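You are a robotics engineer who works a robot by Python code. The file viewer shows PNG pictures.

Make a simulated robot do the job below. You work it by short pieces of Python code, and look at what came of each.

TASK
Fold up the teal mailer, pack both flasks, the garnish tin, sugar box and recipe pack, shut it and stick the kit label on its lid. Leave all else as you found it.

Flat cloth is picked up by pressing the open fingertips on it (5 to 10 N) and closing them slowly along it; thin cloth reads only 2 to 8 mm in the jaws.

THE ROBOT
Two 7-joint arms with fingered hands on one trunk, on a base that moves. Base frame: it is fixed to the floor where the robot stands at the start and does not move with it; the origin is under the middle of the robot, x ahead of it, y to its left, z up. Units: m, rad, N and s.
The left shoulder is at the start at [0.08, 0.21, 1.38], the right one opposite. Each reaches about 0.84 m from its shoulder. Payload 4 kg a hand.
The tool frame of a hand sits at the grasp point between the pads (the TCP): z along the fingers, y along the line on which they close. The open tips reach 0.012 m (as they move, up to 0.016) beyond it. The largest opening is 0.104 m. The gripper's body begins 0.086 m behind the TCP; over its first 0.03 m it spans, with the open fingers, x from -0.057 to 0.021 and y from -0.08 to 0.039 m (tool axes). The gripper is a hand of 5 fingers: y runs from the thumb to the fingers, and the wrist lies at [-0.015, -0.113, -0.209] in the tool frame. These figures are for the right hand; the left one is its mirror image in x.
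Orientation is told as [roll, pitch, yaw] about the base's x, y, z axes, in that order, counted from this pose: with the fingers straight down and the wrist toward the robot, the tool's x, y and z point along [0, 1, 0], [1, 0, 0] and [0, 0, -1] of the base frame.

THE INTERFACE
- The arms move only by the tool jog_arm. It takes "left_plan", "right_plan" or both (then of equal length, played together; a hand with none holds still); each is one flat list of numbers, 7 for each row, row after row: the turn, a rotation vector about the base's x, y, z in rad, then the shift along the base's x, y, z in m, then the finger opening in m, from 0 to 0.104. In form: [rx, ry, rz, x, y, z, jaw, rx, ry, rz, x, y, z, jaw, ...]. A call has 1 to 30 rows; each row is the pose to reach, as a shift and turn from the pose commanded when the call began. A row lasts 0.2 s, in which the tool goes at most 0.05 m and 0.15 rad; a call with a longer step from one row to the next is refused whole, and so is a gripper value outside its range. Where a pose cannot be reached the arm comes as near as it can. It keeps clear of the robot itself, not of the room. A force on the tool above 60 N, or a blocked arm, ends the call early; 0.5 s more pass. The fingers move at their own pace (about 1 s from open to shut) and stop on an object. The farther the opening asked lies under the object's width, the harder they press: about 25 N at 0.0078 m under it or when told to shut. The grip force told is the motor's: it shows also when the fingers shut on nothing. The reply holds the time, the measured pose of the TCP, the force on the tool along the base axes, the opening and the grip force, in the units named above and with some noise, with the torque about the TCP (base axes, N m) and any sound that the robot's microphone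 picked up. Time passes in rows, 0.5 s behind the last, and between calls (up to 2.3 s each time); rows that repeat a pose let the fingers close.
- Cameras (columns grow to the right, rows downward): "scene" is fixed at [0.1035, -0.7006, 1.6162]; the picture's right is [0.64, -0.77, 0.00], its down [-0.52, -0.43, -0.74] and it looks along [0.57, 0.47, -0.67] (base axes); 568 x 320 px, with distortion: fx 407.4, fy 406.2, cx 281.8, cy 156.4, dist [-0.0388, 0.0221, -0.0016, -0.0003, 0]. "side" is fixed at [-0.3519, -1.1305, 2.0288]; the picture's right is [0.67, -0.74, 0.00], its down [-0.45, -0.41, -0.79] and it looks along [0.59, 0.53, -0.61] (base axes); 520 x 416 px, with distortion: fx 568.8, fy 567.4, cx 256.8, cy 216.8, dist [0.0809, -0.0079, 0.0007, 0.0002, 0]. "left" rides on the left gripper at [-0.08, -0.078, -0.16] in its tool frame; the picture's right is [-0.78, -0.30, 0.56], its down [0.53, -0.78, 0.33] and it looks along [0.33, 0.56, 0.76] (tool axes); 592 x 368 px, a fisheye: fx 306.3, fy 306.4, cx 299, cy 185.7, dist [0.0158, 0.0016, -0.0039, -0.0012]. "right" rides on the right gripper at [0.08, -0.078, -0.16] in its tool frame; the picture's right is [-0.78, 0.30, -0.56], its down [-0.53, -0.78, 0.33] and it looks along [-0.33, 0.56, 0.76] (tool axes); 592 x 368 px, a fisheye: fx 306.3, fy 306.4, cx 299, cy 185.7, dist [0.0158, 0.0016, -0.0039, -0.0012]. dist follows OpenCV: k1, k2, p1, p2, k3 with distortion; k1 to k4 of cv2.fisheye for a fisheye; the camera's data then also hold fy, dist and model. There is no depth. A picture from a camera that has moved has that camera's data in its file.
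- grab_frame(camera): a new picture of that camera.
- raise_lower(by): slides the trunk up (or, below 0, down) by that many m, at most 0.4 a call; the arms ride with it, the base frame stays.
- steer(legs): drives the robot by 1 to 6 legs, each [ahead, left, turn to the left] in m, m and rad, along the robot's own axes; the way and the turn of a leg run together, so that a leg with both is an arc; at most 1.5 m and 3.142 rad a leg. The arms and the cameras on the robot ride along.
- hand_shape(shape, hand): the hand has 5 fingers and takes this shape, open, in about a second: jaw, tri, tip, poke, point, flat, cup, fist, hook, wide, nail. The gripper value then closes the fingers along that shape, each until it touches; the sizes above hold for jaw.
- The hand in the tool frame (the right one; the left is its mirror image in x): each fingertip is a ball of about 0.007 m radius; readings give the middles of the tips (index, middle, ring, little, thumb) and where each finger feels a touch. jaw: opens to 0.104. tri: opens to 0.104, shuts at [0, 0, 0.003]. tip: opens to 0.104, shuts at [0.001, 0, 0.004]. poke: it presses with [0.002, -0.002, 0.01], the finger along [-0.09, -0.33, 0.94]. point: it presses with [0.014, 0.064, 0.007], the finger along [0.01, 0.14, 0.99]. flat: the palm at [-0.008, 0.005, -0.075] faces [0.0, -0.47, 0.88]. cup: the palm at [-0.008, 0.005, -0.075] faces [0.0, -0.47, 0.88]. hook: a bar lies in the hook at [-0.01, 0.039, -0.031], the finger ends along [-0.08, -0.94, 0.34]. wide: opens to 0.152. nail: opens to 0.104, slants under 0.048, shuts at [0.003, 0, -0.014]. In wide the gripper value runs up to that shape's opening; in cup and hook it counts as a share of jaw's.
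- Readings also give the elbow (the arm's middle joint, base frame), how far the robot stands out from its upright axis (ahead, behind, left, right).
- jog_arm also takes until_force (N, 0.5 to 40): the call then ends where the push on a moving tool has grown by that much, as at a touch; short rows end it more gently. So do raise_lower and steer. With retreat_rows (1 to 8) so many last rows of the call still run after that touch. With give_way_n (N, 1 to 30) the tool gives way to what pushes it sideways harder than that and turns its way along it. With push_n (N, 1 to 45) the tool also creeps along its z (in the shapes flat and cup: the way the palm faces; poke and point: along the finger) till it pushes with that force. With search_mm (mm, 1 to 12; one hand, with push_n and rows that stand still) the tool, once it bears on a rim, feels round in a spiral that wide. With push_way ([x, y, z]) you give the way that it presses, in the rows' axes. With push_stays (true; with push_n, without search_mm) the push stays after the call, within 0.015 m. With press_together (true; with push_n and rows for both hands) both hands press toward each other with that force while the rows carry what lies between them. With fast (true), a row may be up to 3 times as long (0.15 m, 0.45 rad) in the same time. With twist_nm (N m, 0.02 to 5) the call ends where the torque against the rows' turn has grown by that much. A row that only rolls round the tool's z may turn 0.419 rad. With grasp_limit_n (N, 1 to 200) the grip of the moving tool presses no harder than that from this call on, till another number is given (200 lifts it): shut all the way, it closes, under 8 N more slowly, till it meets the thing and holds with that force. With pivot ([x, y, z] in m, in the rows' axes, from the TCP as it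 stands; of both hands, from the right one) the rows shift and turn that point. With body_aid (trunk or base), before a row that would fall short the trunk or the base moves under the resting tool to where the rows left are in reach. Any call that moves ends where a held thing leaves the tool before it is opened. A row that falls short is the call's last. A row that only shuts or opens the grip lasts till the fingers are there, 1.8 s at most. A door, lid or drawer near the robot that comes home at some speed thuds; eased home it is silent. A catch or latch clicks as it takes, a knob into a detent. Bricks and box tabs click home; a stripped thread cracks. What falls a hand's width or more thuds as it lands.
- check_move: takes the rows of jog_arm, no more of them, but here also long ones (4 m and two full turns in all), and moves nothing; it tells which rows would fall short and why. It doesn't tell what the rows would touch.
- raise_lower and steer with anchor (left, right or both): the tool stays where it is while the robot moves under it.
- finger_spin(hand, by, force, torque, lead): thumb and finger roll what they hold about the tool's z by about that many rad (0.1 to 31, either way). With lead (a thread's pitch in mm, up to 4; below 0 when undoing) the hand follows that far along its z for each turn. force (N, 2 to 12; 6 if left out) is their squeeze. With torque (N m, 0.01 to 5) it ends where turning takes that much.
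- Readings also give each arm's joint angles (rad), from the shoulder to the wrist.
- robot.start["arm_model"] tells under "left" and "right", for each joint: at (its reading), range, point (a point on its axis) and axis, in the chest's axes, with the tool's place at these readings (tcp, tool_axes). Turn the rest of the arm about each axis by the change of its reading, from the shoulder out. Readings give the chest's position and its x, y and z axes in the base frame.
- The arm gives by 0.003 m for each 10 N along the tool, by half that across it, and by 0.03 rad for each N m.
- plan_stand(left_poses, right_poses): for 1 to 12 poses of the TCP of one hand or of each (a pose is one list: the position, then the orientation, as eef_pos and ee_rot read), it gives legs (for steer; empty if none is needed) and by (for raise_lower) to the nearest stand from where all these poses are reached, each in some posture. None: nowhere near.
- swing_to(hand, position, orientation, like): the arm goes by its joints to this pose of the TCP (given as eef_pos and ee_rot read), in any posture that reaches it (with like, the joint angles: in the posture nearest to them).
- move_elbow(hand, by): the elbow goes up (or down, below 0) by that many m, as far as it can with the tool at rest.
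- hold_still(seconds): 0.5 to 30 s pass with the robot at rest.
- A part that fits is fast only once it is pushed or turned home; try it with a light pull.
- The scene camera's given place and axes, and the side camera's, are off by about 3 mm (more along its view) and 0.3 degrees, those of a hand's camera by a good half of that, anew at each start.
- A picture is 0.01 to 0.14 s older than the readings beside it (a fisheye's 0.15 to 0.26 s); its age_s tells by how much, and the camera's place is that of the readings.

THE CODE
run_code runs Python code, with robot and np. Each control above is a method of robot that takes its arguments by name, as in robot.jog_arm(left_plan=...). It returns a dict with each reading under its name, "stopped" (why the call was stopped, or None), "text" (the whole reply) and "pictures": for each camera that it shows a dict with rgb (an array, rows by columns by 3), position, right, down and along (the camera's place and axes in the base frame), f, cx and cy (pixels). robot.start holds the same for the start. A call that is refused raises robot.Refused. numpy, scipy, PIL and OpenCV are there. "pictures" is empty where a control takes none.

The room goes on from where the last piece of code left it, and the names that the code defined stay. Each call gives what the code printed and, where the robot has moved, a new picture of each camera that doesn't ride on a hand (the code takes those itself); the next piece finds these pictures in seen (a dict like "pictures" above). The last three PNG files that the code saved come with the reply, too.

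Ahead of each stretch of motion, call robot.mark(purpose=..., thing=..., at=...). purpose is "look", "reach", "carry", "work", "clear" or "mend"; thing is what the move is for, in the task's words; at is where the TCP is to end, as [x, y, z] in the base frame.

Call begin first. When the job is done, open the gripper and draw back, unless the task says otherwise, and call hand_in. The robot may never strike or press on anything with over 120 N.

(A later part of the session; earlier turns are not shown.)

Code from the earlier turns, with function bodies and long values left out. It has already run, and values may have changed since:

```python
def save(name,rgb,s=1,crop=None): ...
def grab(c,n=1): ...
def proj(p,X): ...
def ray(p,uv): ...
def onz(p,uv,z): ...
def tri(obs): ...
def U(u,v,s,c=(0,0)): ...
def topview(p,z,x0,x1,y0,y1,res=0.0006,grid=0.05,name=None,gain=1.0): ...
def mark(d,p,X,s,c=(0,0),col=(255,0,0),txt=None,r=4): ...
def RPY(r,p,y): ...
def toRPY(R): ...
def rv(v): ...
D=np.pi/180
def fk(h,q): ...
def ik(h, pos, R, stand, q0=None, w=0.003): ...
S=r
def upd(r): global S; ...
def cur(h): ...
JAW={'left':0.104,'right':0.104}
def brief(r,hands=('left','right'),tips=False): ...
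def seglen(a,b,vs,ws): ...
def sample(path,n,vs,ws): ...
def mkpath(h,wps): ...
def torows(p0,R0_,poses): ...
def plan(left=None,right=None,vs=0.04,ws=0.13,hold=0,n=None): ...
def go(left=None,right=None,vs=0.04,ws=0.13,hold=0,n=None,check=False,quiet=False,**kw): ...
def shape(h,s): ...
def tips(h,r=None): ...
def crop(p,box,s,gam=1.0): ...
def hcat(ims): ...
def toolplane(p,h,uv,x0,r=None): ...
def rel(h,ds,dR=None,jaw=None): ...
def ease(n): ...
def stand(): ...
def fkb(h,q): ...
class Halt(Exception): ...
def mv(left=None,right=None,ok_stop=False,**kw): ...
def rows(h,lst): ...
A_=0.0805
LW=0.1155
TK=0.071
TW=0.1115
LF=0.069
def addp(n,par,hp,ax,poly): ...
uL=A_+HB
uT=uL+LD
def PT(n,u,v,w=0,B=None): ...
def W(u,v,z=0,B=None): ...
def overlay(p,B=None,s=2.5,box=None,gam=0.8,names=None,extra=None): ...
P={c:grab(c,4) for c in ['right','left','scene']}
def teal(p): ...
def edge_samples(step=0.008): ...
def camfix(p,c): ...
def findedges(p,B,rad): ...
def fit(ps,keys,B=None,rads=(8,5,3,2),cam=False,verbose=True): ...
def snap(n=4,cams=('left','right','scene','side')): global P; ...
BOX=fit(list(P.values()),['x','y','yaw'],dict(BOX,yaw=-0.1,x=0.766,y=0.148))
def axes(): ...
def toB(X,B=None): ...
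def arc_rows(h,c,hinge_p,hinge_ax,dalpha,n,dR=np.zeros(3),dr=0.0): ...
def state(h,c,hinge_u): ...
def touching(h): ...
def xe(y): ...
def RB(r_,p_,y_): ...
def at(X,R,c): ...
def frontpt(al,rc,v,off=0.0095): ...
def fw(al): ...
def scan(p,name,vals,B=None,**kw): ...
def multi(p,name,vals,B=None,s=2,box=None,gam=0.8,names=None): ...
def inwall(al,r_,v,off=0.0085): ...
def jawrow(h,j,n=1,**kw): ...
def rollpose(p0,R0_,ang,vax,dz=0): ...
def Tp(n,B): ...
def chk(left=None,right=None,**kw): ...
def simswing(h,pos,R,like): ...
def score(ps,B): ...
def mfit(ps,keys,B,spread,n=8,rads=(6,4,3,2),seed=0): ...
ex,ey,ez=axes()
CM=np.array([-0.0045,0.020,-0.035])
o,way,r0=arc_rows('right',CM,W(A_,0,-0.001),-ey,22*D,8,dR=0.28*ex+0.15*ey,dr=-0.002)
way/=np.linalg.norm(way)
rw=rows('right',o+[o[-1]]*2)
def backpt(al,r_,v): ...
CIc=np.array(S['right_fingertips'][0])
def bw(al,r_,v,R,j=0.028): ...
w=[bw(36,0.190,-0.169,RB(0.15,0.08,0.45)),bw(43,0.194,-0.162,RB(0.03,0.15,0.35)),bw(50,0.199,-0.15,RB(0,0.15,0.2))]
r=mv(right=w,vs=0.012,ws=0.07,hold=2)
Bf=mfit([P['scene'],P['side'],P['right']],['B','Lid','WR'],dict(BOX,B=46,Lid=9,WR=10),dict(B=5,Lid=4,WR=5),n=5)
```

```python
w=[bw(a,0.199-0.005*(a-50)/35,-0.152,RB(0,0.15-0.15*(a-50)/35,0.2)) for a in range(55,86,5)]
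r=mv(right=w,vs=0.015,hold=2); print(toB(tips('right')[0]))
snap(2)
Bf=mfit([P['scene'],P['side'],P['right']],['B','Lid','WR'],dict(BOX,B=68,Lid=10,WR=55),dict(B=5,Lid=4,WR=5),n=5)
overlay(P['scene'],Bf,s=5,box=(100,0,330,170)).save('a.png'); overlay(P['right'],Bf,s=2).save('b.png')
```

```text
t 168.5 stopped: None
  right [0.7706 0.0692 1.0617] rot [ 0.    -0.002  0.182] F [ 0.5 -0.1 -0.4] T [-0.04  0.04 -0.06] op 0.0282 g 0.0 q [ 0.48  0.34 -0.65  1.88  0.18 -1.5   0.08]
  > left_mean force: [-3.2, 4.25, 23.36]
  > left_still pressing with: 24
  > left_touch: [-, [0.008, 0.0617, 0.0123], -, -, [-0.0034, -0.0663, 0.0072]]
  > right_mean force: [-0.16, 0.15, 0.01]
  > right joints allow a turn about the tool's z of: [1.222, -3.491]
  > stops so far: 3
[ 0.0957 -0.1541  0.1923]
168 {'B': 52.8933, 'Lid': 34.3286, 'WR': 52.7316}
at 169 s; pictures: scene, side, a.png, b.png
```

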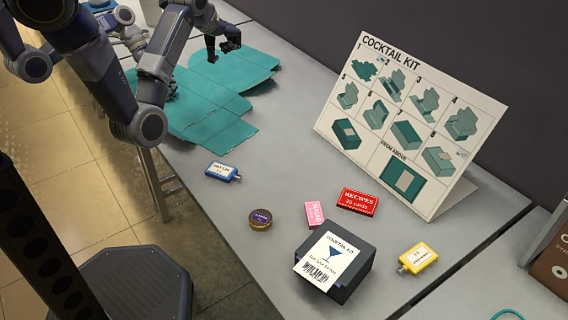

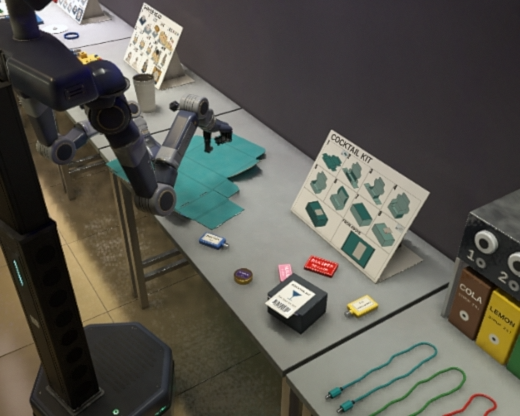

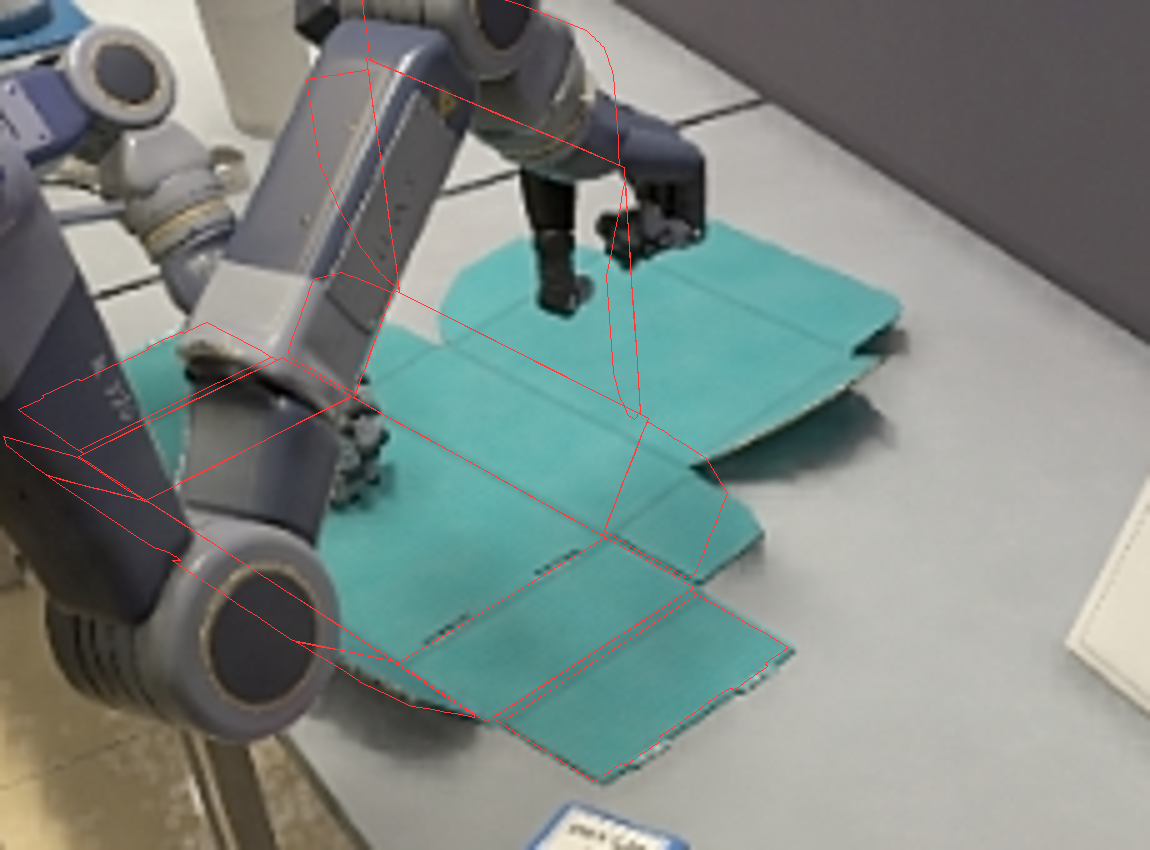

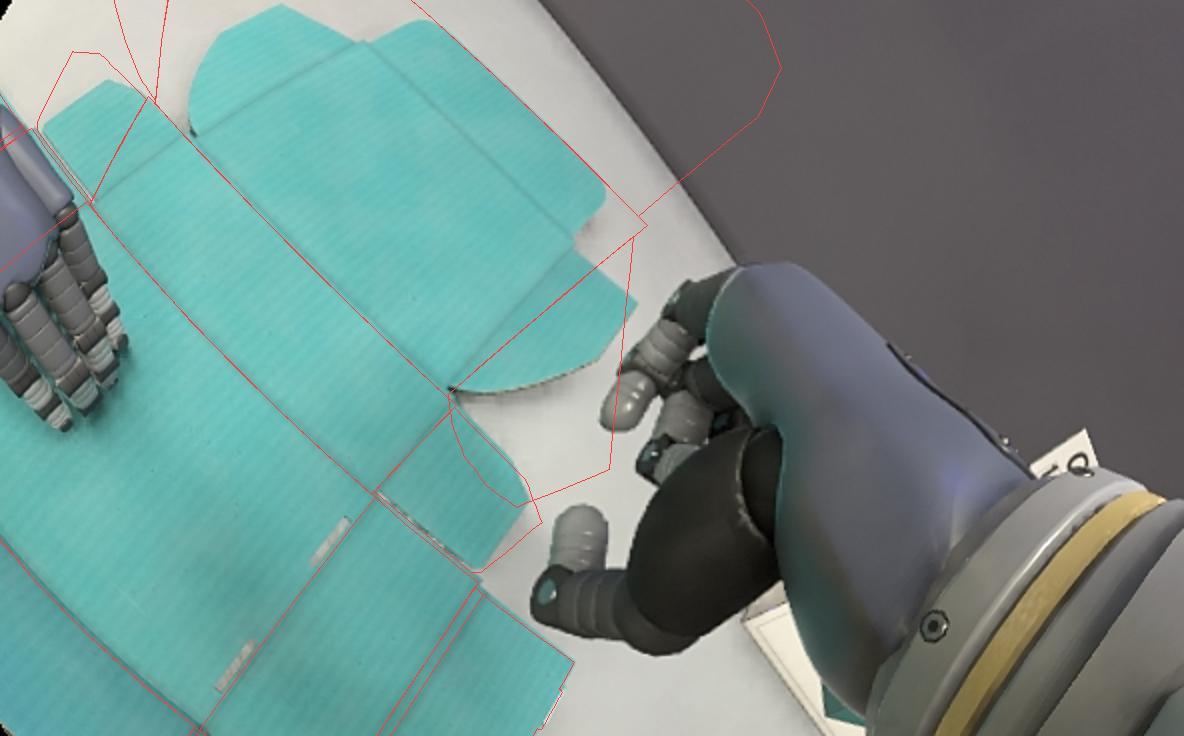

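```python
snap(4)
Bf=mfit([P['scene'],P['side'],P['right']],['x','y','yaw','B','Lid','WR','T','WL'],dict(BOX,B=3,Lid=2,WR=25),dict(B=2,Lid=2,WR=5),n=6)
overlay(P['scene'],Bf,s=8,box=(180,20,320,140)).save('a.png'); overlay(P['right'],Bf,s=2).save('b.png')
for nm,pt in [('lid crease R',('Lid',uL,-LW)),('lid far R',('Lid',uT,-LW)),('tuck far R',('T',uT+TK,-TW)),('flap corner',('WR',uL+0.126,-LW-LF)),('ear',('EBR',A_+0.06,-0.2))]:
    print(nm,toB(PT(*pt,0,Bf)))
```

```text
398 {'x': 0.7002, 'y': 0.2317, 'yaw': -0.0194, 'B': 3.6825, 'Lid': 0.4851, 'WR': 34.9778, 'T': 0.2608, 'WL': 1.4222}
lid crease R [ 0.1598 -0.1148  0.005 ]
lid far R [ 0.3174 -0.115   0.0165]
tuck far R [ 0.3882 -0.1111  0.0219]
flap corner [ 0.2825 -0.1715  0.0536]
ear [ 0.1422 -0.1992  0.0039]
at 171 s; pictures: a.png, b.png
```

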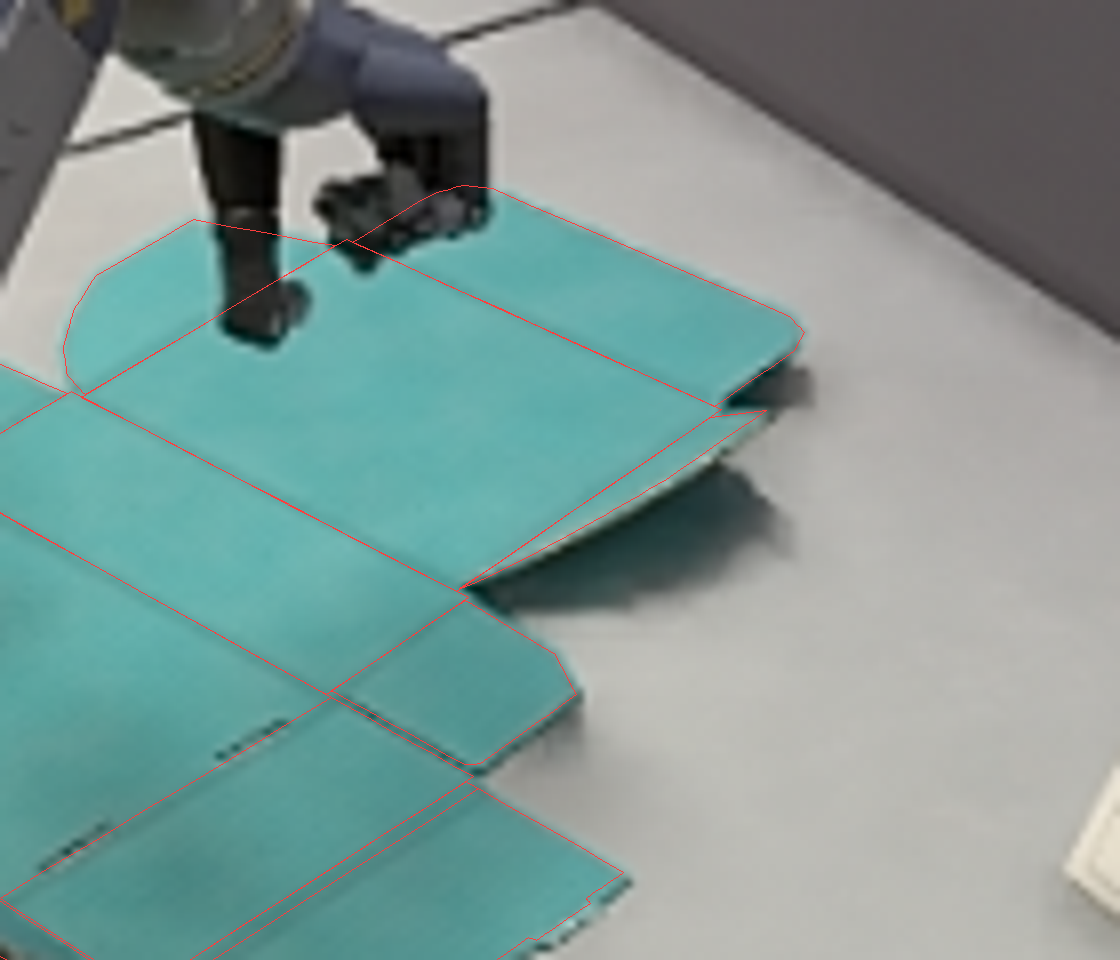

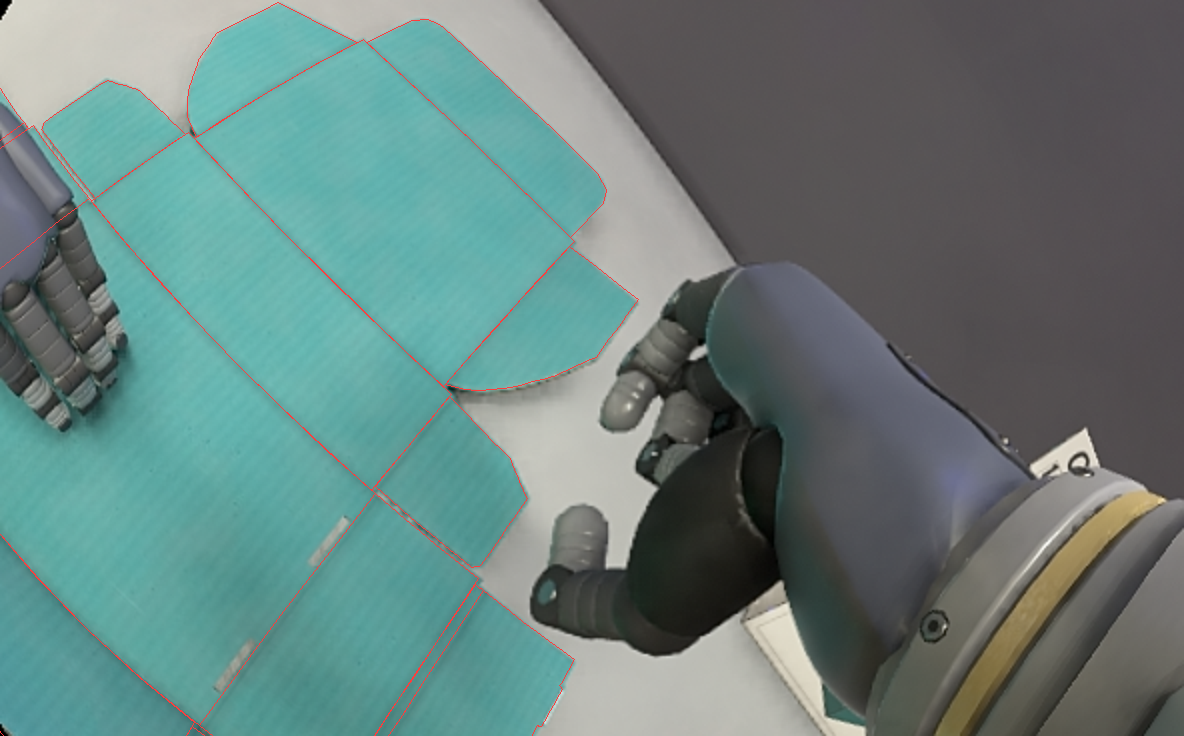

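```python
import inspect
snap(4,('scene','side','left','right'))
print(BOX)
save(hcat([crop(P['scene'],(0,0,300,200),3)]),'a.png') if False else None
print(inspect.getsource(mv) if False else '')
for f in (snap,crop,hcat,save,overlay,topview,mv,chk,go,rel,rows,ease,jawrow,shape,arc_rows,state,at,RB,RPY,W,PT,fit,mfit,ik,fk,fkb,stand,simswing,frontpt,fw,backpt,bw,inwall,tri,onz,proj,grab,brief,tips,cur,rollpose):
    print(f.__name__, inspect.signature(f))
```

```text
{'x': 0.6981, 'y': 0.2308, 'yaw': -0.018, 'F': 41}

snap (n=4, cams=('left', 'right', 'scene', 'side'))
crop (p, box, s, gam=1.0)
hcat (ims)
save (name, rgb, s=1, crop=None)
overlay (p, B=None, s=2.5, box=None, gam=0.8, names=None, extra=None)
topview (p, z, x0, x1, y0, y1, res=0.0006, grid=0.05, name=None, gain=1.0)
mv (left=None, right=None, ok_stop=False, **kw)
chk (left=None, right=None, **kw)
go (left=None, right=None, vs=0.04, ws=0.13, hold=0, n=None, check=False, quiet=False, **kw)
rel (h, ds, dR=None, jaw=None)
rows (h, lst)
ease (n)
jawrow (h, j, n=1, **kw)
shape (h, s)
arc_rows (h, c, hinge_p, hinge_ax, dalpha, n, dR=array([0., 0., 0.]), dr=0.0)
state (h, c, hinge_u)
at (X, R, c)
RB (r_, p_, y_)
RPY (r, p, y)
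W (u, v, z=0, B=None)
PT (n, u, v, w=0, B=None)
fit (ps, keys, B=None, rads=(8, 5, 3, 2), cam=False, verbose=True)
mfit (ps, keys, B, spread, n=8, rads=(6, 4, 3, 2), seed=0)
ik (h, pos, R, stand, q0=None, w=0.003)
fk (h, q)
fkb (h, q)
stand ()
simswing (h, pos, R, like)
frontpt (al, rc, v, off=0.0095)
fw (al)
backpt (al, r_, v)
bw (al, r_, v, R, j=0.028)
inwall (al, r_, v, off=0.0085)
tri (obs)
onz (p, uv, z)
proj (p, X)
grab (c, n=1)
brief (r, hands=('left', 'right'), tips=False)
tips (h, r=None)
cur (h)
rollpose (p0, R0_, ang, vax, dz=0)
at 173 s; pictures: none, as the robot has not moved
```

```python
save('a.png',P['scene']['rgb'],2.5)
save('b.png',P['side']['rgb'],2.5)
save('c.png',P['right']['rgb'],2)
brief(S,tips=True)
print(S['text'])
```

```text
t 168.5 stopped: None
  left [0.691  0.3175 0.8929] rot [ 0.009 -0.035 -1.598] F [-3.   4.3 23.6] T [-0.47 -0.05 -0.16] op 0.0945 g 0.2 q [-0.11  0.23  0.15  1.32  0.65 -1.59 -1.64]
    tips [[-0.0062, 0.0569, 0.0031], [0.0107, 0.0585, 0.0035], [0.0283, 0.06, -0.0003], [0.043, 0.0563, -0.0176], [-0.0001, -0.0599, 0.0005]]
  right [0.7706 0.0692 1.0617] rot [ 0.    -0.002  0.182] F [ 0.5 -0.1 -0.4] T [-0.04  0.04 -0.06] op 0.0282 g 0.0 q [ 0.48  0.34 -0.65  1.88  0.18 -1.5   0.08]
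    tips [[0.002, 0.0211, -0.0136], [-0.0082, -0.0032, -0.0469], [-0.0249, -0.0069, -0.0553], [-0.0368, -0.0083, -0.0621], [0.0017, -0.0219, -0.0154]]
  > left_mean force: [-3.2, 4.25, 23.36]
  > left_still pressing with: 24
  > left_touch: [-, [0.008, 0.0617, 0.0123], -, -, [-0.0034, -0.0663, 0.0072]]
  > right_mean force: [-0.16, 0.15, 0.01]
  > right joints allow a turn about the tool's z of: [1.222, -3.491]
  > stops so far: 3
time_s: 168.5
left_eef_pos: [0.691, 0.3175, 0.8929]
left_ee_rot: [0.009, -0.035, -1.598]
left_contact_force: [-3.0, 4.3, 23.6]
left_mean force: [-3.2, 4.25, 23.36]
left_still pressing with: 24
left_wrist_torque: [-0.47, -0.05, -0.16]
left_opening: 0.0945
left_grasp_force: 0.2
left_shape: jaw
left_fingertips: [[-0.0062, 0.0569, 0.0031], [0.0107, 0.0585, 0.0035], [0.0283, 0.06, -0.0003], [0.043, 0.0563, -0.0176], [-0.0001, -0.0599, 0.0005]]
left_touch: [-, [0.008, 0.0617, 0.0123], -, -, [-0.0034, -0.0663, 0.0072]]
left_joint angles: [-0.108, 0.227, 0.148, 1.325, 0.646, -1.588, -1.641]
left_elbow: [0.4091, 0.4266, 1.0844]
right_eef_pos: [0.7706, 0.0692, 1.0617]
right_ee_rot: [0.0, -0.002, 0.182]
right_contact_force: [0.5, -0.1, -0.4]
right_mean force: [-0.16, 0.15, 0.01]
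right_wrist_torque: [-0.04, 0.04, -0.06]
right_opening: 0.0282
right_grasp_force: 0.0
right_shape: nail
right_fingertips: [[0.002, 0.0211, -0.0136], [-0.0082, -0.0032, -0.0469], [-0.0249, -0.0069, -0.0553], [-0.0368, -0.0083, -0.0621], [0.0017, -0.0219, -0.0154]]
right_joint angles: [0.475, 0.34, -0.646, 1.88, 0.182, -1.497, 0.08]
right_elbow: [0.431, -0.0337, 1.0942]
right joints allow a turn about the tool's z of: [1.222, -3.491]
trunk travel left (down, up): [-0.756, 0.084]
robot x, y, heading: [0.2805, 0.2237, 0.002]
stands out: [0.552, 0.27, 0.281, 0.315]
chest position: [0.2798, 0.2225, 1.3797]
chest axes: [[1.0, 0.0029, 0.0004], [-0.0029, 1.0, -0.0002], [-0.0004, 0.0002, 1.0]]
stops so far: 3
at 173 s; pictures: a.png, b.png, c.png
```

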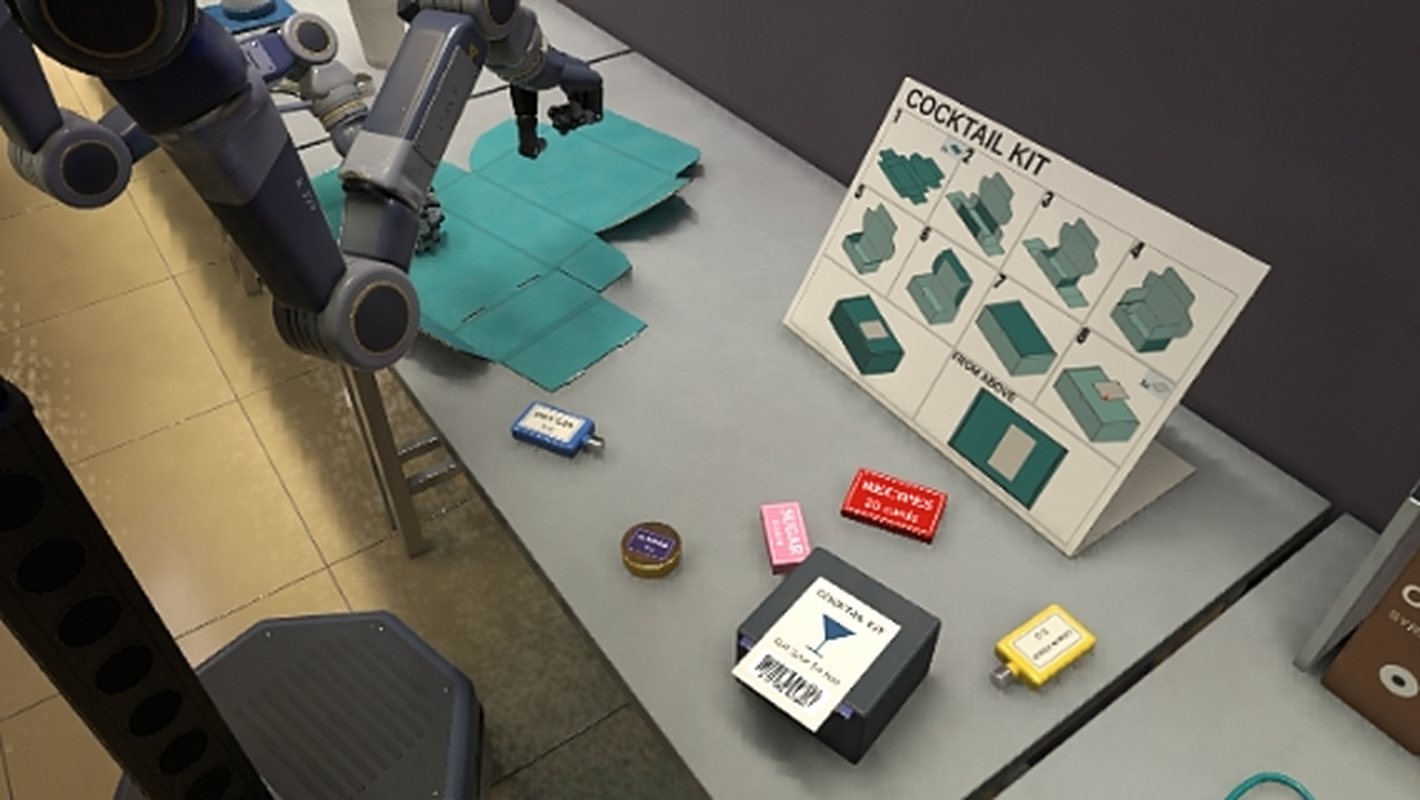

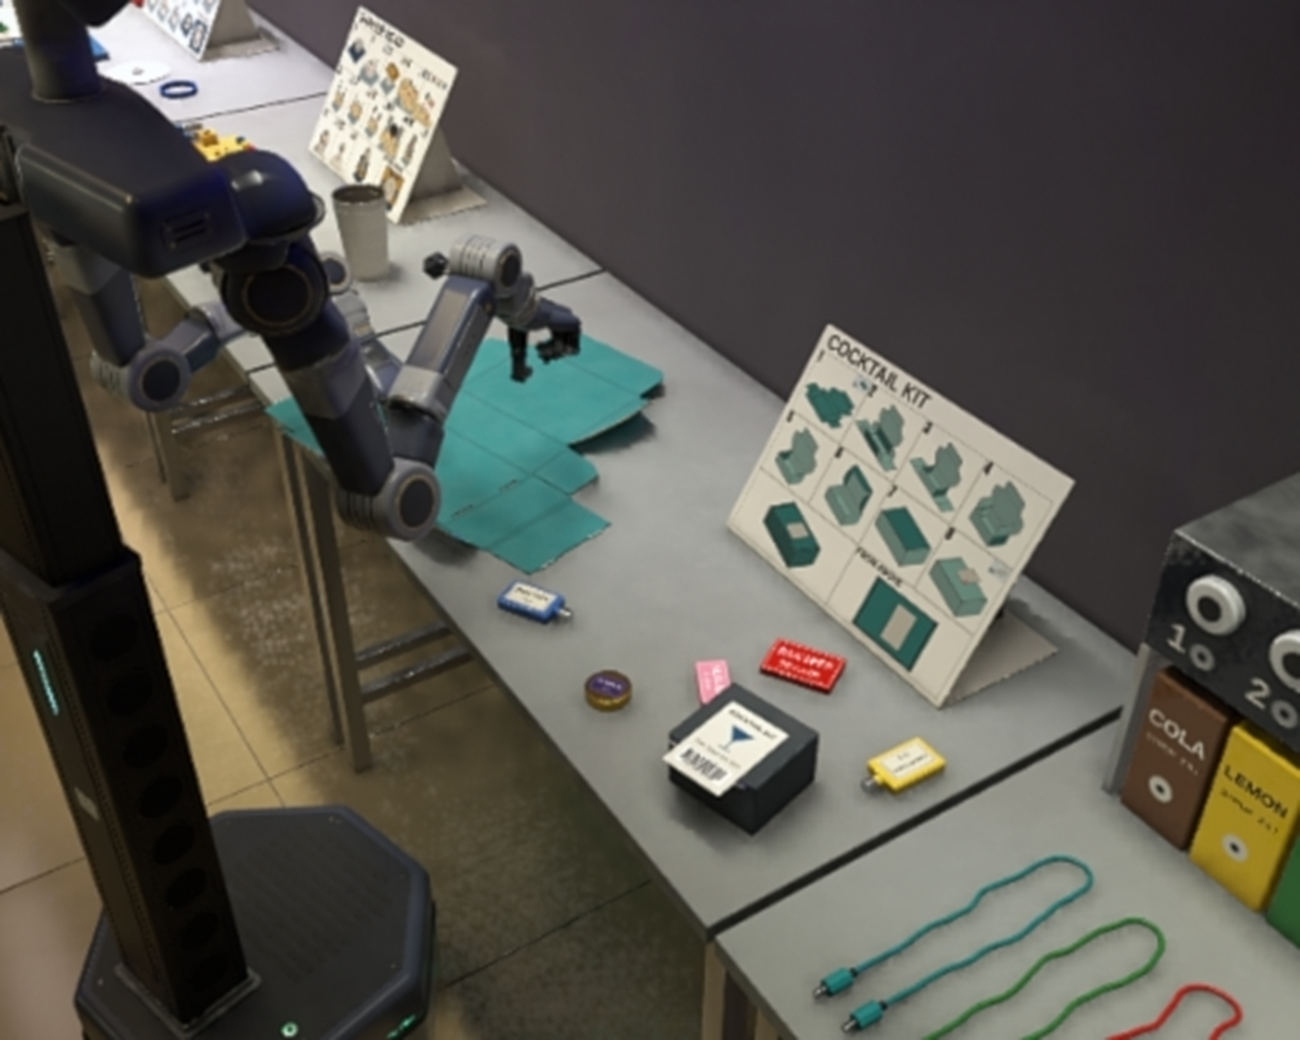

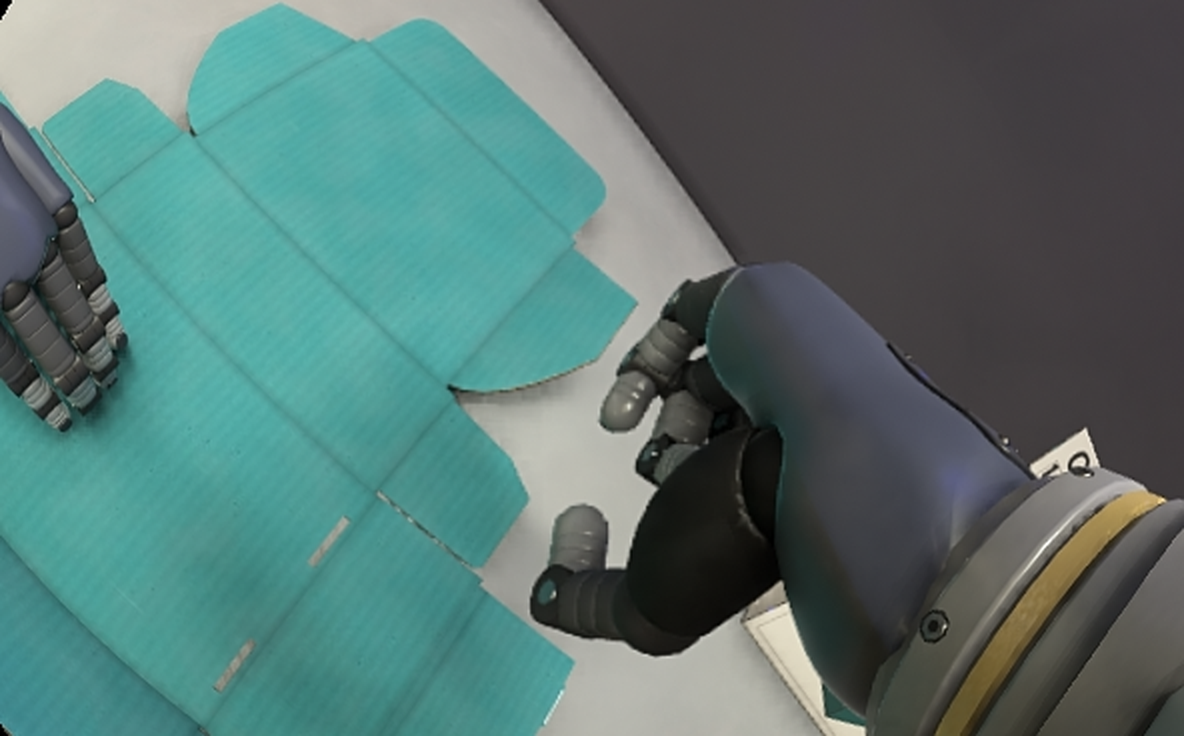

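```python
robot.mark(purpose='reach',thing='mailer lid',at=[0.90,0.09,0.93])
shape('right','flat')
brief(S,hands=('right',),tips=True)
print(JAW)
snap(3,('right','scene'))
save('c.png',P['right']['rgb'],2)
print(robot.start['arm_model']['right'])
```

```text
flat 0.0961 [[0.0099, 0.0928, -0.0207], [-0.0111, 0.1038, -0.0169], [-0.0321, 0.0891, -0.015], [-0.055, 0.0671, -0.0288], [0.0467, 0.0528, -0.0468]]
t 174.3 stopped: None
  right [0.7707 0.0692 1.0615] rot [ 0.    -0.002  0.182] F [ 0.1 -0.2  0.3] T [ 0.   -0.02  0.01] op 0.0961 g 0.0 q [ 0.48  0.34 -0.64  1.88  0.18 -1.5   0.08]
    tips [[0.0099, 0.0928, -0.0207], [-0.0111, 0.1038, -0.0169], [-0.0321, 0.0891, -0.015], [-0.055, 0.0671, -0.0288], [0.0467, 0.0528, -0.0468]]
  > left_still pressing with: 24
  > left_touch: [-, [0.0078, 0.0622, 0.0111], -, -, [-0.0029, -0.0661, 0.0074]]
  > stops so far: 3
{'left': np.float64(0.104), 'right': 0.0961}
{'at': [0.87301, 0.22323, 0.12968, 2.241, 0.56479, -2.01219, -0.64054], 'range': [[-1.8675, 1.8675], [-1.15192, 2.16421], [-2.56563, 2.56563], [0.03491, 2.56563], [-2.86234, 2.86234], [-2.00713, 2.00713], [-3.00197, 3.00197]], 'point': [[0.0768, -0.2087, 0.0704], [0.077, -0.2088, 0.0004], [0.09, -0.2241, -0.0873], [0.1099, -0.2434, -0.2964], [0.1318, -0.2824, -0.2091], [0.1969, -0.3925, -0.0502], [0.2392, -0.3925, -0.106]], 'axis': [[0.0022, -0.0009, -1.0], [-0.7663, -0.6425, -0.0011], [0.1443, -0.1704, -0.9747], [-0.8408, -0.5405, -0.03], [0.3192, -0.5398, 0.7789], [-0.4762, -0.802, -0.3606], [0.6045, -0.0007, -0.7966]], 'slides': [False, False, False, False, False, False, False], 'tcp': [0.3111, -0.3776, -0.2591], 'tool_axes': [[0.0002, 1.0, -0.0007], [1.0, -0.0001, 0.0033], [0.0033, -0.0007, -1.0]]}
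at 174 s; pictures: scene, side, c.png
```

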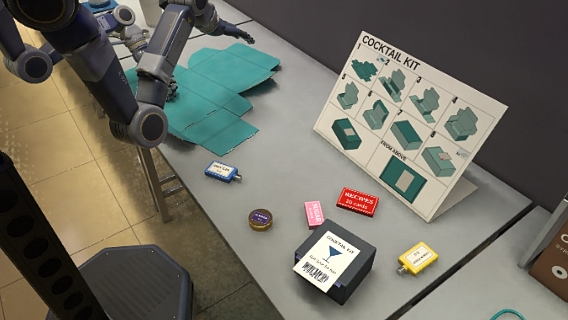

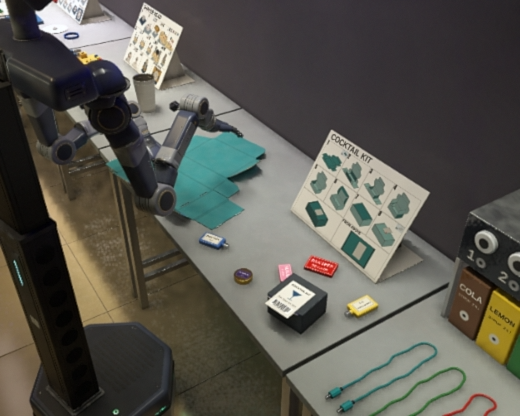

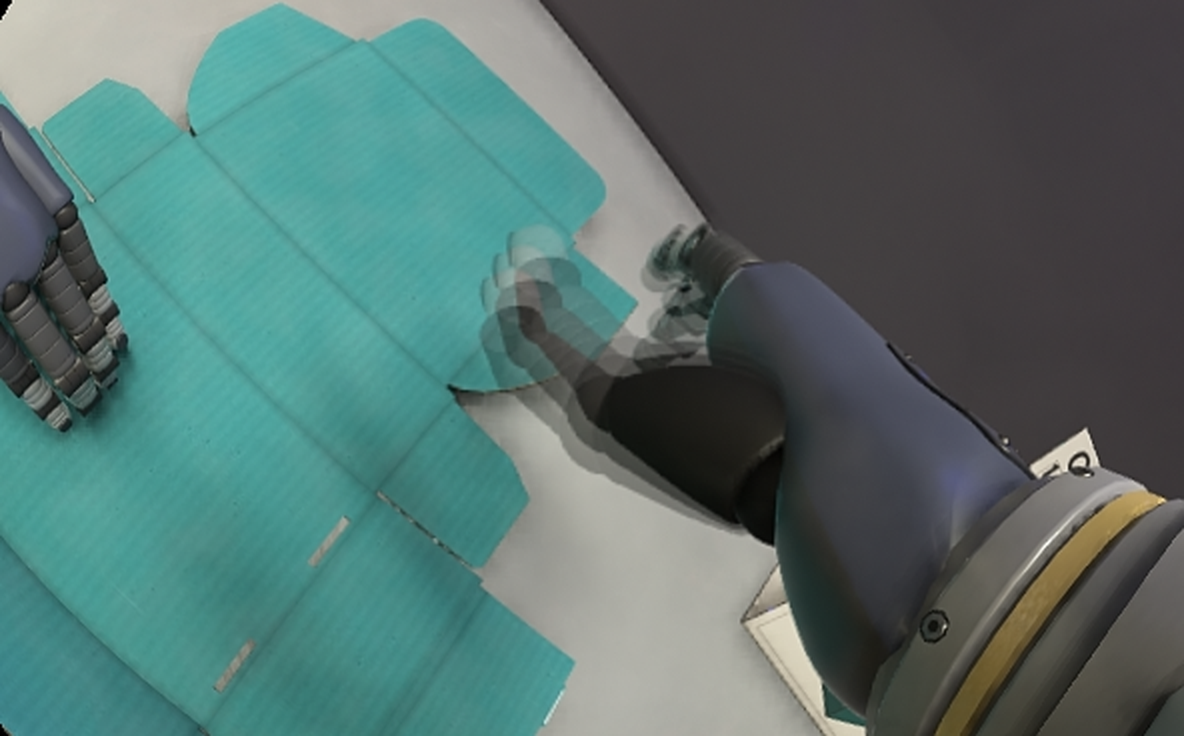

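```python
snap(3,('right','scene'))
save('c.png',P['right']['rgb'],2)
save('a.png',crop(P['scene'],(120,0,320,160),5))
CM=np.array([-0.0111,0.1038,-0.0169])  # flat middle tip
CFI=np.array([0.0099,0.0928,-0.0207])
# flat hand orientation: heading hd (finger direction), pitch down pd, roll about finger dir
def RF(hd,pd,rl=0):
    # tool with yaw 0,pitch 0: finger dir = (0.88,0,-0.47) -> 28 deg down
    from scipy.spatial.transform import Rotation as Rr
    R0=np.array([[0,1,0],[1,0,0],[0,0,-1.]])
    a=np.arctan2(0.47,0.88)
    return (Rr.from_euler('z',hd)*Rr.from_euler('y',pd)*Rr.from_euler('x',rl)*Rr.from_euler('y',-a)).as_matrix()@R0
print(type(cur('right')[1]), RF(0,0.4906), RPY(0,0,0))
st=stand(); print(st)
for nm,X,hd,pd in [('a',W(0.245,-0.17,0.006),50,28),('b',W(0.30,-0.09,0.006),50,28),('b2',W(0.27,-0.08,0.006),60,28),('c',W(0.26,-0.06,0.10),65,5),('d',W(0.20,-0.06,0.16),80,0),('e',W(0.09,-0.06,0.2),90,0),('f',W(-0.10,-0.06,0.08),90,0)]:
    R_=RF(np.radians(hd),np.radians(pd)); p=at(X,R_,CM)
    wr=p+R_@np.array([-0.015,-0.113,-0.209])
    print(nm,X.round(3),p.round(3),wr.round(3),ik('right',p,R_,st))
```

```text
<class 'numpy.ndarray'> [[ 0.      1.     -0.0001]
 [ 1.      0.      0.    ]
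 [ 0.     -0.0001 -1.    ]] [[ 0.  1.  0.]
 [ 1.  0.  0.]
 [ 0.  0. -1.]]
(0.2767, 0.2223, np.float64(0.0028999918703743553), 1.3797)
a [0.94  0.056 0.889] [ 0.865 -0.016  0.872] [ 0.803 -0.112  1.081] (array([ 0.2307,  0.652 ,  0.1211,  0.6896,  0.5804, -1.1526, -1.3959]), np.float64(0.00012090117527931339), np.float64(0.00078528096071018), array([ 0.5206, -0.0216,  1.13  ]))
b [0.996 0.135 0.889] [0.921 0.063 0.872] [ 0.86  -0.033  1.081] (array([ 0.0579,  0.8748,  0.2092,  0.3226,  0.5122, -0.9297, -1.3448]), np.float64(0.00028241887465286163), np.float64(0.001321771672731472), array([0.5756, 0.0058, 1.1732]))
b2 [0.967 0.146 0.889] [0.905 0.062 0.872] [ 0.861 -0.044  1.081] (array([ 0.0788,  0.8952,  0.2341,  0.2874,  0.5133, -1.0344, -1.524 ]), np.float64(0.00030619331493272683), np.float64(0.0015295488957650881), array([0.5797, 0.0014, 1.1778]))
c [0.957 0.166 0.983] [0.909 0.09  0.927] [ 0.844 -0.085  1.075] (array([ 0.1146,  0.8464,  0.4203,  0.3694,  0.7875, -1.2475, -1.8303]), np.float64(0.0002604586059508112), np.float64(0.001500581926425495), array([ 0.5702, -0.0019,  1.1681]))
d [0.897 0.167 1.043] [0.872 0.087 0.979] [ 0.852 -0.111  1.11 ] (array([ 0.1565,  0.8737,  0.3867,  0.4445,  0.8077, -1.5843, -1.8824]), np.float64(0.00020092441709298938), np.float64(0.0013338587588052765), array([ 0.5747, -0.0123,  1.1738]))
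e [0.787 0.169 1.083] [0.776 0.086 1.019] [ 0.791 -0.113  1.15 ] (array([ 0.1719,  0.6022,  0.2148,  1.0052,  0.9989, -1.899 , -1.6966]), np.float64(7.016125615245256e-05), np.float64(0.0006762571230963777), array([ 0.5105, -0.0081,  1.1222]))
f [0.597 0.173 0.963] [0.586 0.089 0.899] [ 0.601 -0.109  1.03 ] (array([ 0.2307, -0.0146,  0.2371,  1.349 ,  1.0175, -1.8741, -1.996 ]), np.float64(6.397709591024135e-05), np.float64(0.0006725245640232881), array([0.3361, 0.0235, 1.0804]))
at 177 s; pictures: c.png, a.png
```

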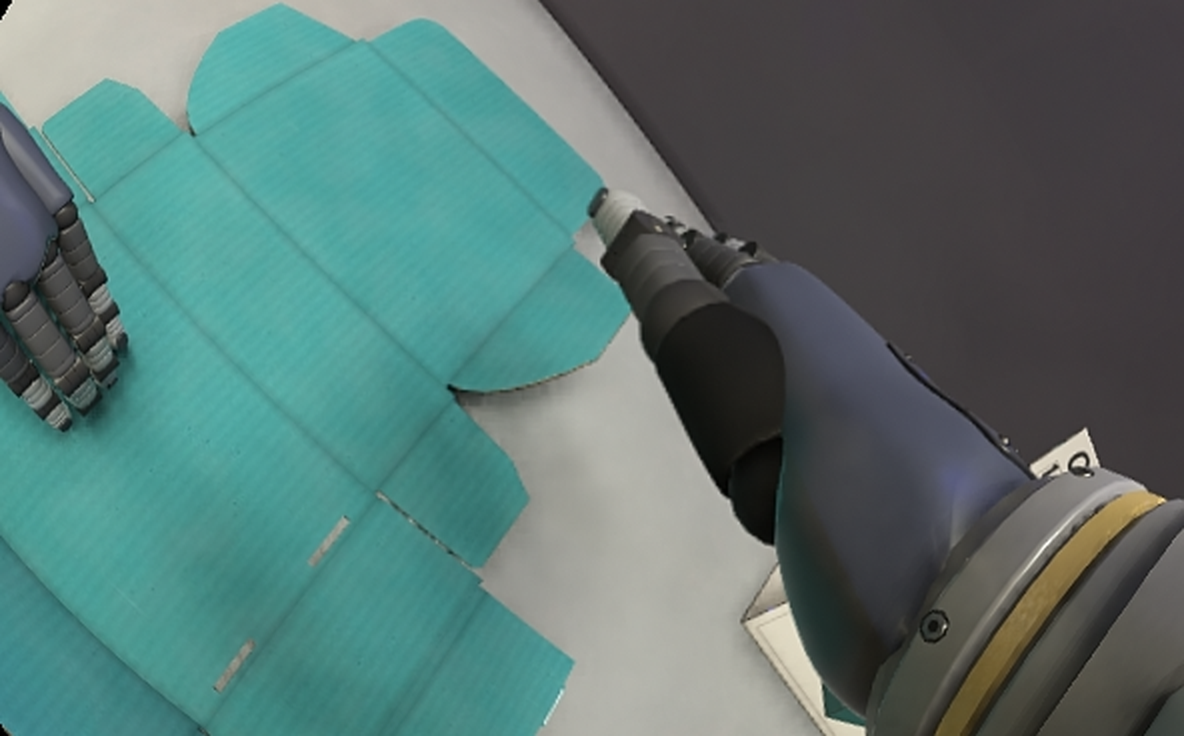

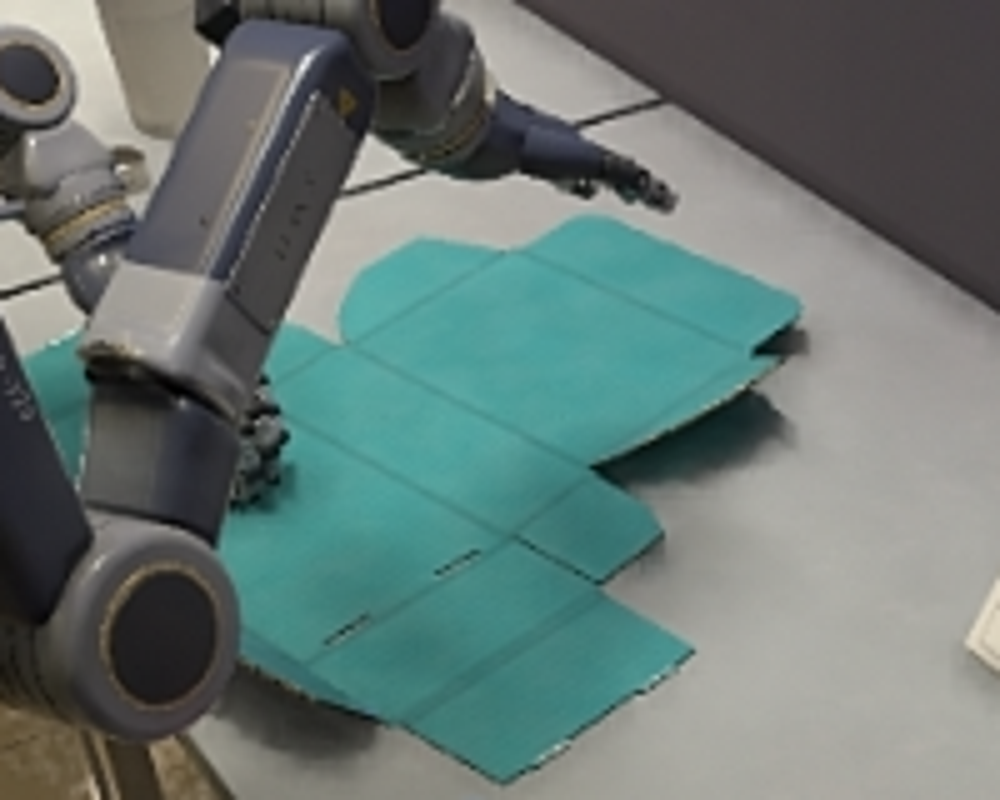

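```python
CFT=np.array([0.0467,0.0528,-0.0468])
FL=[np.array(x) for x in [[0.0099,0.0928,-0.0207],[-0.0111,0.1038,-0.0169],[-0.0321,0.0891,-0.015],[-0.055,0.0671,-0.0288],[0.0467,0.0528,-0.0468]]]
rad=np.radians
def fpose(X,hd,pd,rl,c=CM,j=0.104):
    R_=RF(rad(hd),rad(pd),rad(rl)); return (at(X,R_,c),R_,j)
for rl in (10,-10):
    p,R_,_=fpose(W(0.255,-0.20,0.006),58,22,rl)
    print(rl,[toB(p+R_@c,BOX).round(3) for c in FL])
print(chk(right=[fpose(W(0.245,-0.205,0.075),58,22,-10),fpose(W(0.255,-0.20,0.007),58,22,-10),fpose(W(0.275,-0.09,0.007),58,22,-10)]))
```

```text
10 [array([ 0.232, -0.198,  0.012]), array([ 0.255, -0.2  ,  0.006]), array([ 0.263, -0.223, -0.001]), array([ 0.27 , -0.256,  0.007]), array([ 0.181, -0.214,  0.04 ])]
-10 [array([ 0.231, -0.2  ,  0.005]), array([ 0.255, -0.2  ,  0.006]), array([ 0.267, -0.223,  0.006]), array([ 0.275, -0.253,  0.021]), array([ 0.176, -0.22 ,  0.021])]
12 rows: every row is in reach
True
at 179 s; pictures: scene, side
```

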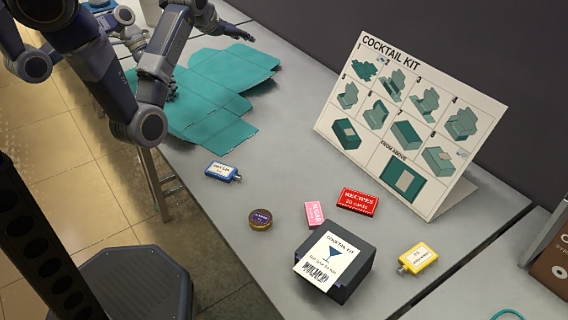

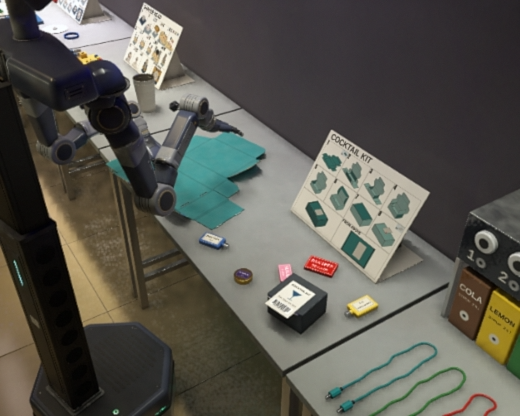

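```python
p,R_,_=fpose(W(0.28,-0.09,0.007),60,16,-11); print([toB(p+R_@c,BOX).round(3) for c in FL])
robot.mark(purpose='reach',thing='mailer lid',at=p.tolist())
mv(right=[fpose(W(0.25,-0.215,0.07),60,18,-11),fpose(W(0.265,-0.205,0.009),60,16,-11),fpose(W(0.272,-0.16,0.007),60,16,-11)],vs=0.035)
mv(right=[fpose(W(0.28,-0.09,0.007),60,16,-11)],vs=0.02,until_force=6,ok_stop=True)
snap(3)
save('c.png',P['right']['rgb'],2)
save('a.png',crop(P['scene'],(120,0,320,160),5))
```

```text
[array([ 0.256, -0.091,  0.005]), array([ 0.28 , -0.09 ,  0.007]), array([ 0.293, -0.112,  0.006]), array([ 0.301, -0.143,  0.019]), array([ 0.201, -0.114,  0.015])]
Traceback (most recent call last):
  File "code69", line 3, in <module>
    mv(right=[fpose(W(0.25,-0.215,0.07),60,18,-11),fpose(W(0.265,-0.205,0.009),60,16,-11),fpose(W(0.272,-0.16,0.007),60,16,-11)],vs=0.035)
    ~~^^^^^^^^^^^^^^^^^^^^^^^^^^^^^^^^^^^^^^^^^^^^^^^^^^^^^^^^^^^^^^^^^^^^^^^^^^^^^^^^^^^^^^^^^^^^^^^^^^^^^^^^^^^^^^^^^^^^^^^^^^^^^^^^^^^^
  File "code16", line 8, in mv
    if 'every row is in reach' not in c['text']: raise Halt(c['text'])
                                                 ^^^^^^^^^^^^^^^^^^^^^
Halt: right hand would fall short: row 10, 11 (row 10: joint 4 at its end (1 is at the shoulder); short by 0.026 m and 0.017 rad; the last pose is in reach with the trunk moved by -0.15 m; with body_aid the robot looks for a place from which the rows are in reach)
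right fingertips at the last pose, as now bent (base frame): [[0.943, 0.068, 0.888], [0.968, 0.068, 0.893], [0.983, 0.051, 0.9], [0.99, 0.019, 0.911], [0.896, 0.045, 0.901]]
at 179 s; pictures: scene, side
```

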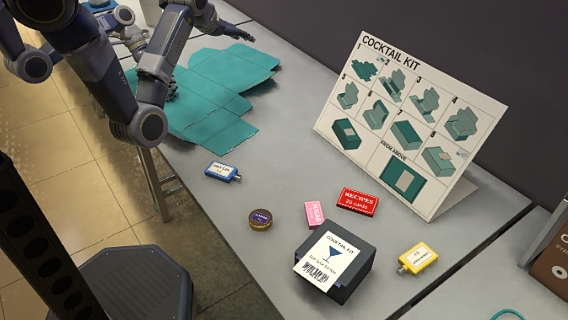

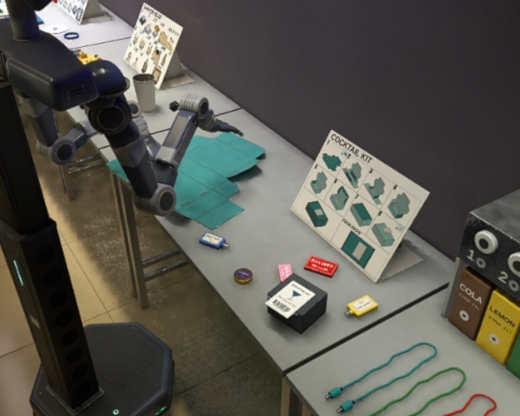

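```python
robot.mark(purpose='reach',thing='mailer lid',at=p.tolist())
r=robot.raise_lower(by=-0.08,anchor='left'); upd(r); brief(r)
print(chk(right=[fpose(W(0.25,-0.215,0.07),58,18,-11),fpose(W(0.265,-0.205,0.009),58,17,-11),fpose(W(0.272,-0.16,0.007),58,17,-11),fpose(W(0.28,-0.09,0.007),58,17,-11)],vs=0.035))
```

```text
t 180.6 stopped: None
  left [0.6911 0.3173 0.8929] rot [ 0.011 -0.035 -1.598] F [-1.9  3.  22.7] T [-0.33 -0.05 -0.1 ] op 0.0939 g 0.0 q [-0.11  0.27  0.14  1.54  0.66 -1.79 -1.48]
  right [0.7717 0.0688 0.982 ] rot [ 0.    -0.002  0.182] F [-0.1  0.1 -0.3] T [0.02 0.   0.  ] op 0.0 g 0.0 q [ 0.47  0.34 -0.64  1.88  0.18 -1.5   0.08]
  > left_still pressing with: 24
  > left_touch: [-, [0.0087, 0.0622, 0.0108], -, -, [-0.0032, -0.0657, 0.0064]]
  > stops so far: 3
13 rows: every row is in reach
True
at 181 s; pictures: scene, side
```

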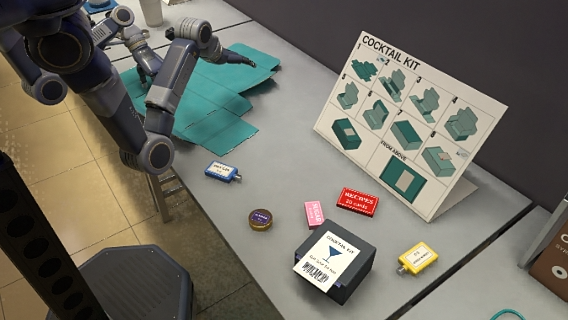

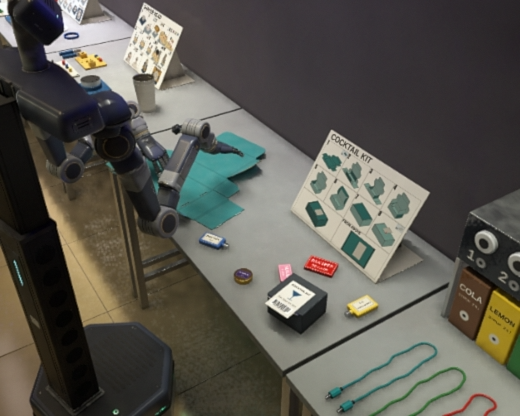

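```python
mv(right=[fpose(W(0.25,-0.215,0.075),58,18,-11),fpose(W(0.265,-0.205,0.012),58,17,-11),fpose(W(0.272,-0.17,0.008),58,17,-11)],vs=0.035)
mv(right=[fpose(W(0.28,-0.09,0.007),58,17,-11)],vs=0.02,until_force=6,ok_stop=True)
snap(3)
save('c.png',P['right']['rgb'],2)
save('a.png',crop(P['scene'],(120,0,320,160),5))
print([toB(t,BOX).round(3) for t in tips('right')])
```

```text
t 185.3 stopped: None
  right [ 0.9151 -0.0274  0.8532] rot [-0.191 -0.183  1.106] F [-0.5 -0.1  0.7] T [ 0.02  0.   -0.02] op 0.0 g 0.0 q [ 0.49  0.79 -0.45  0.62  1.18 -1.11 -1.68]
  > left_still pressing with: 24
  > left_touch: [-, [0.008, 0.0617, 0.0105], -, -, [-0.0032, -0.0665, 0.0066]]
  > right joints allow a turn about the tool's z of: [3.142, -0.349]
  > stops so far: 3
t 188.9 stopped: None
  right [0.9263 0.05   0.8523] rot [-0.186 -0.191  1.102] F [ 0.3 -1.3  0.1] T [ 0.04  0.04 -0.01] op 0.0 g 0.0 q [ 0.37  0.76 -0.51  0.69  1.17 -0.99 -1.52]
  > left_still pressing with: 24
  > left_touch: [-, [0.0078, 0.0606, 0.0122], -, -, [-0.0035, -0.0662, 0.0075]]
  > right_touch: [-, [-0.0086, 0.075, -0.0624], -, -, -]
  > right joints allow a turn about the tool's z of: [2.967, -0.524]
  > stops so far: 3
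[array([ 0.257, -0.091,  0.006]), array([ 0.281, -0.09 ,  0.009]), array([ 0.296, -0.108,  0.017]), array([ 0.302, -0.139,  0.028]), array([ 0.209, -0.112,  0.018])]
at 189 s; pictures: scene, side, c.png, a.png
```

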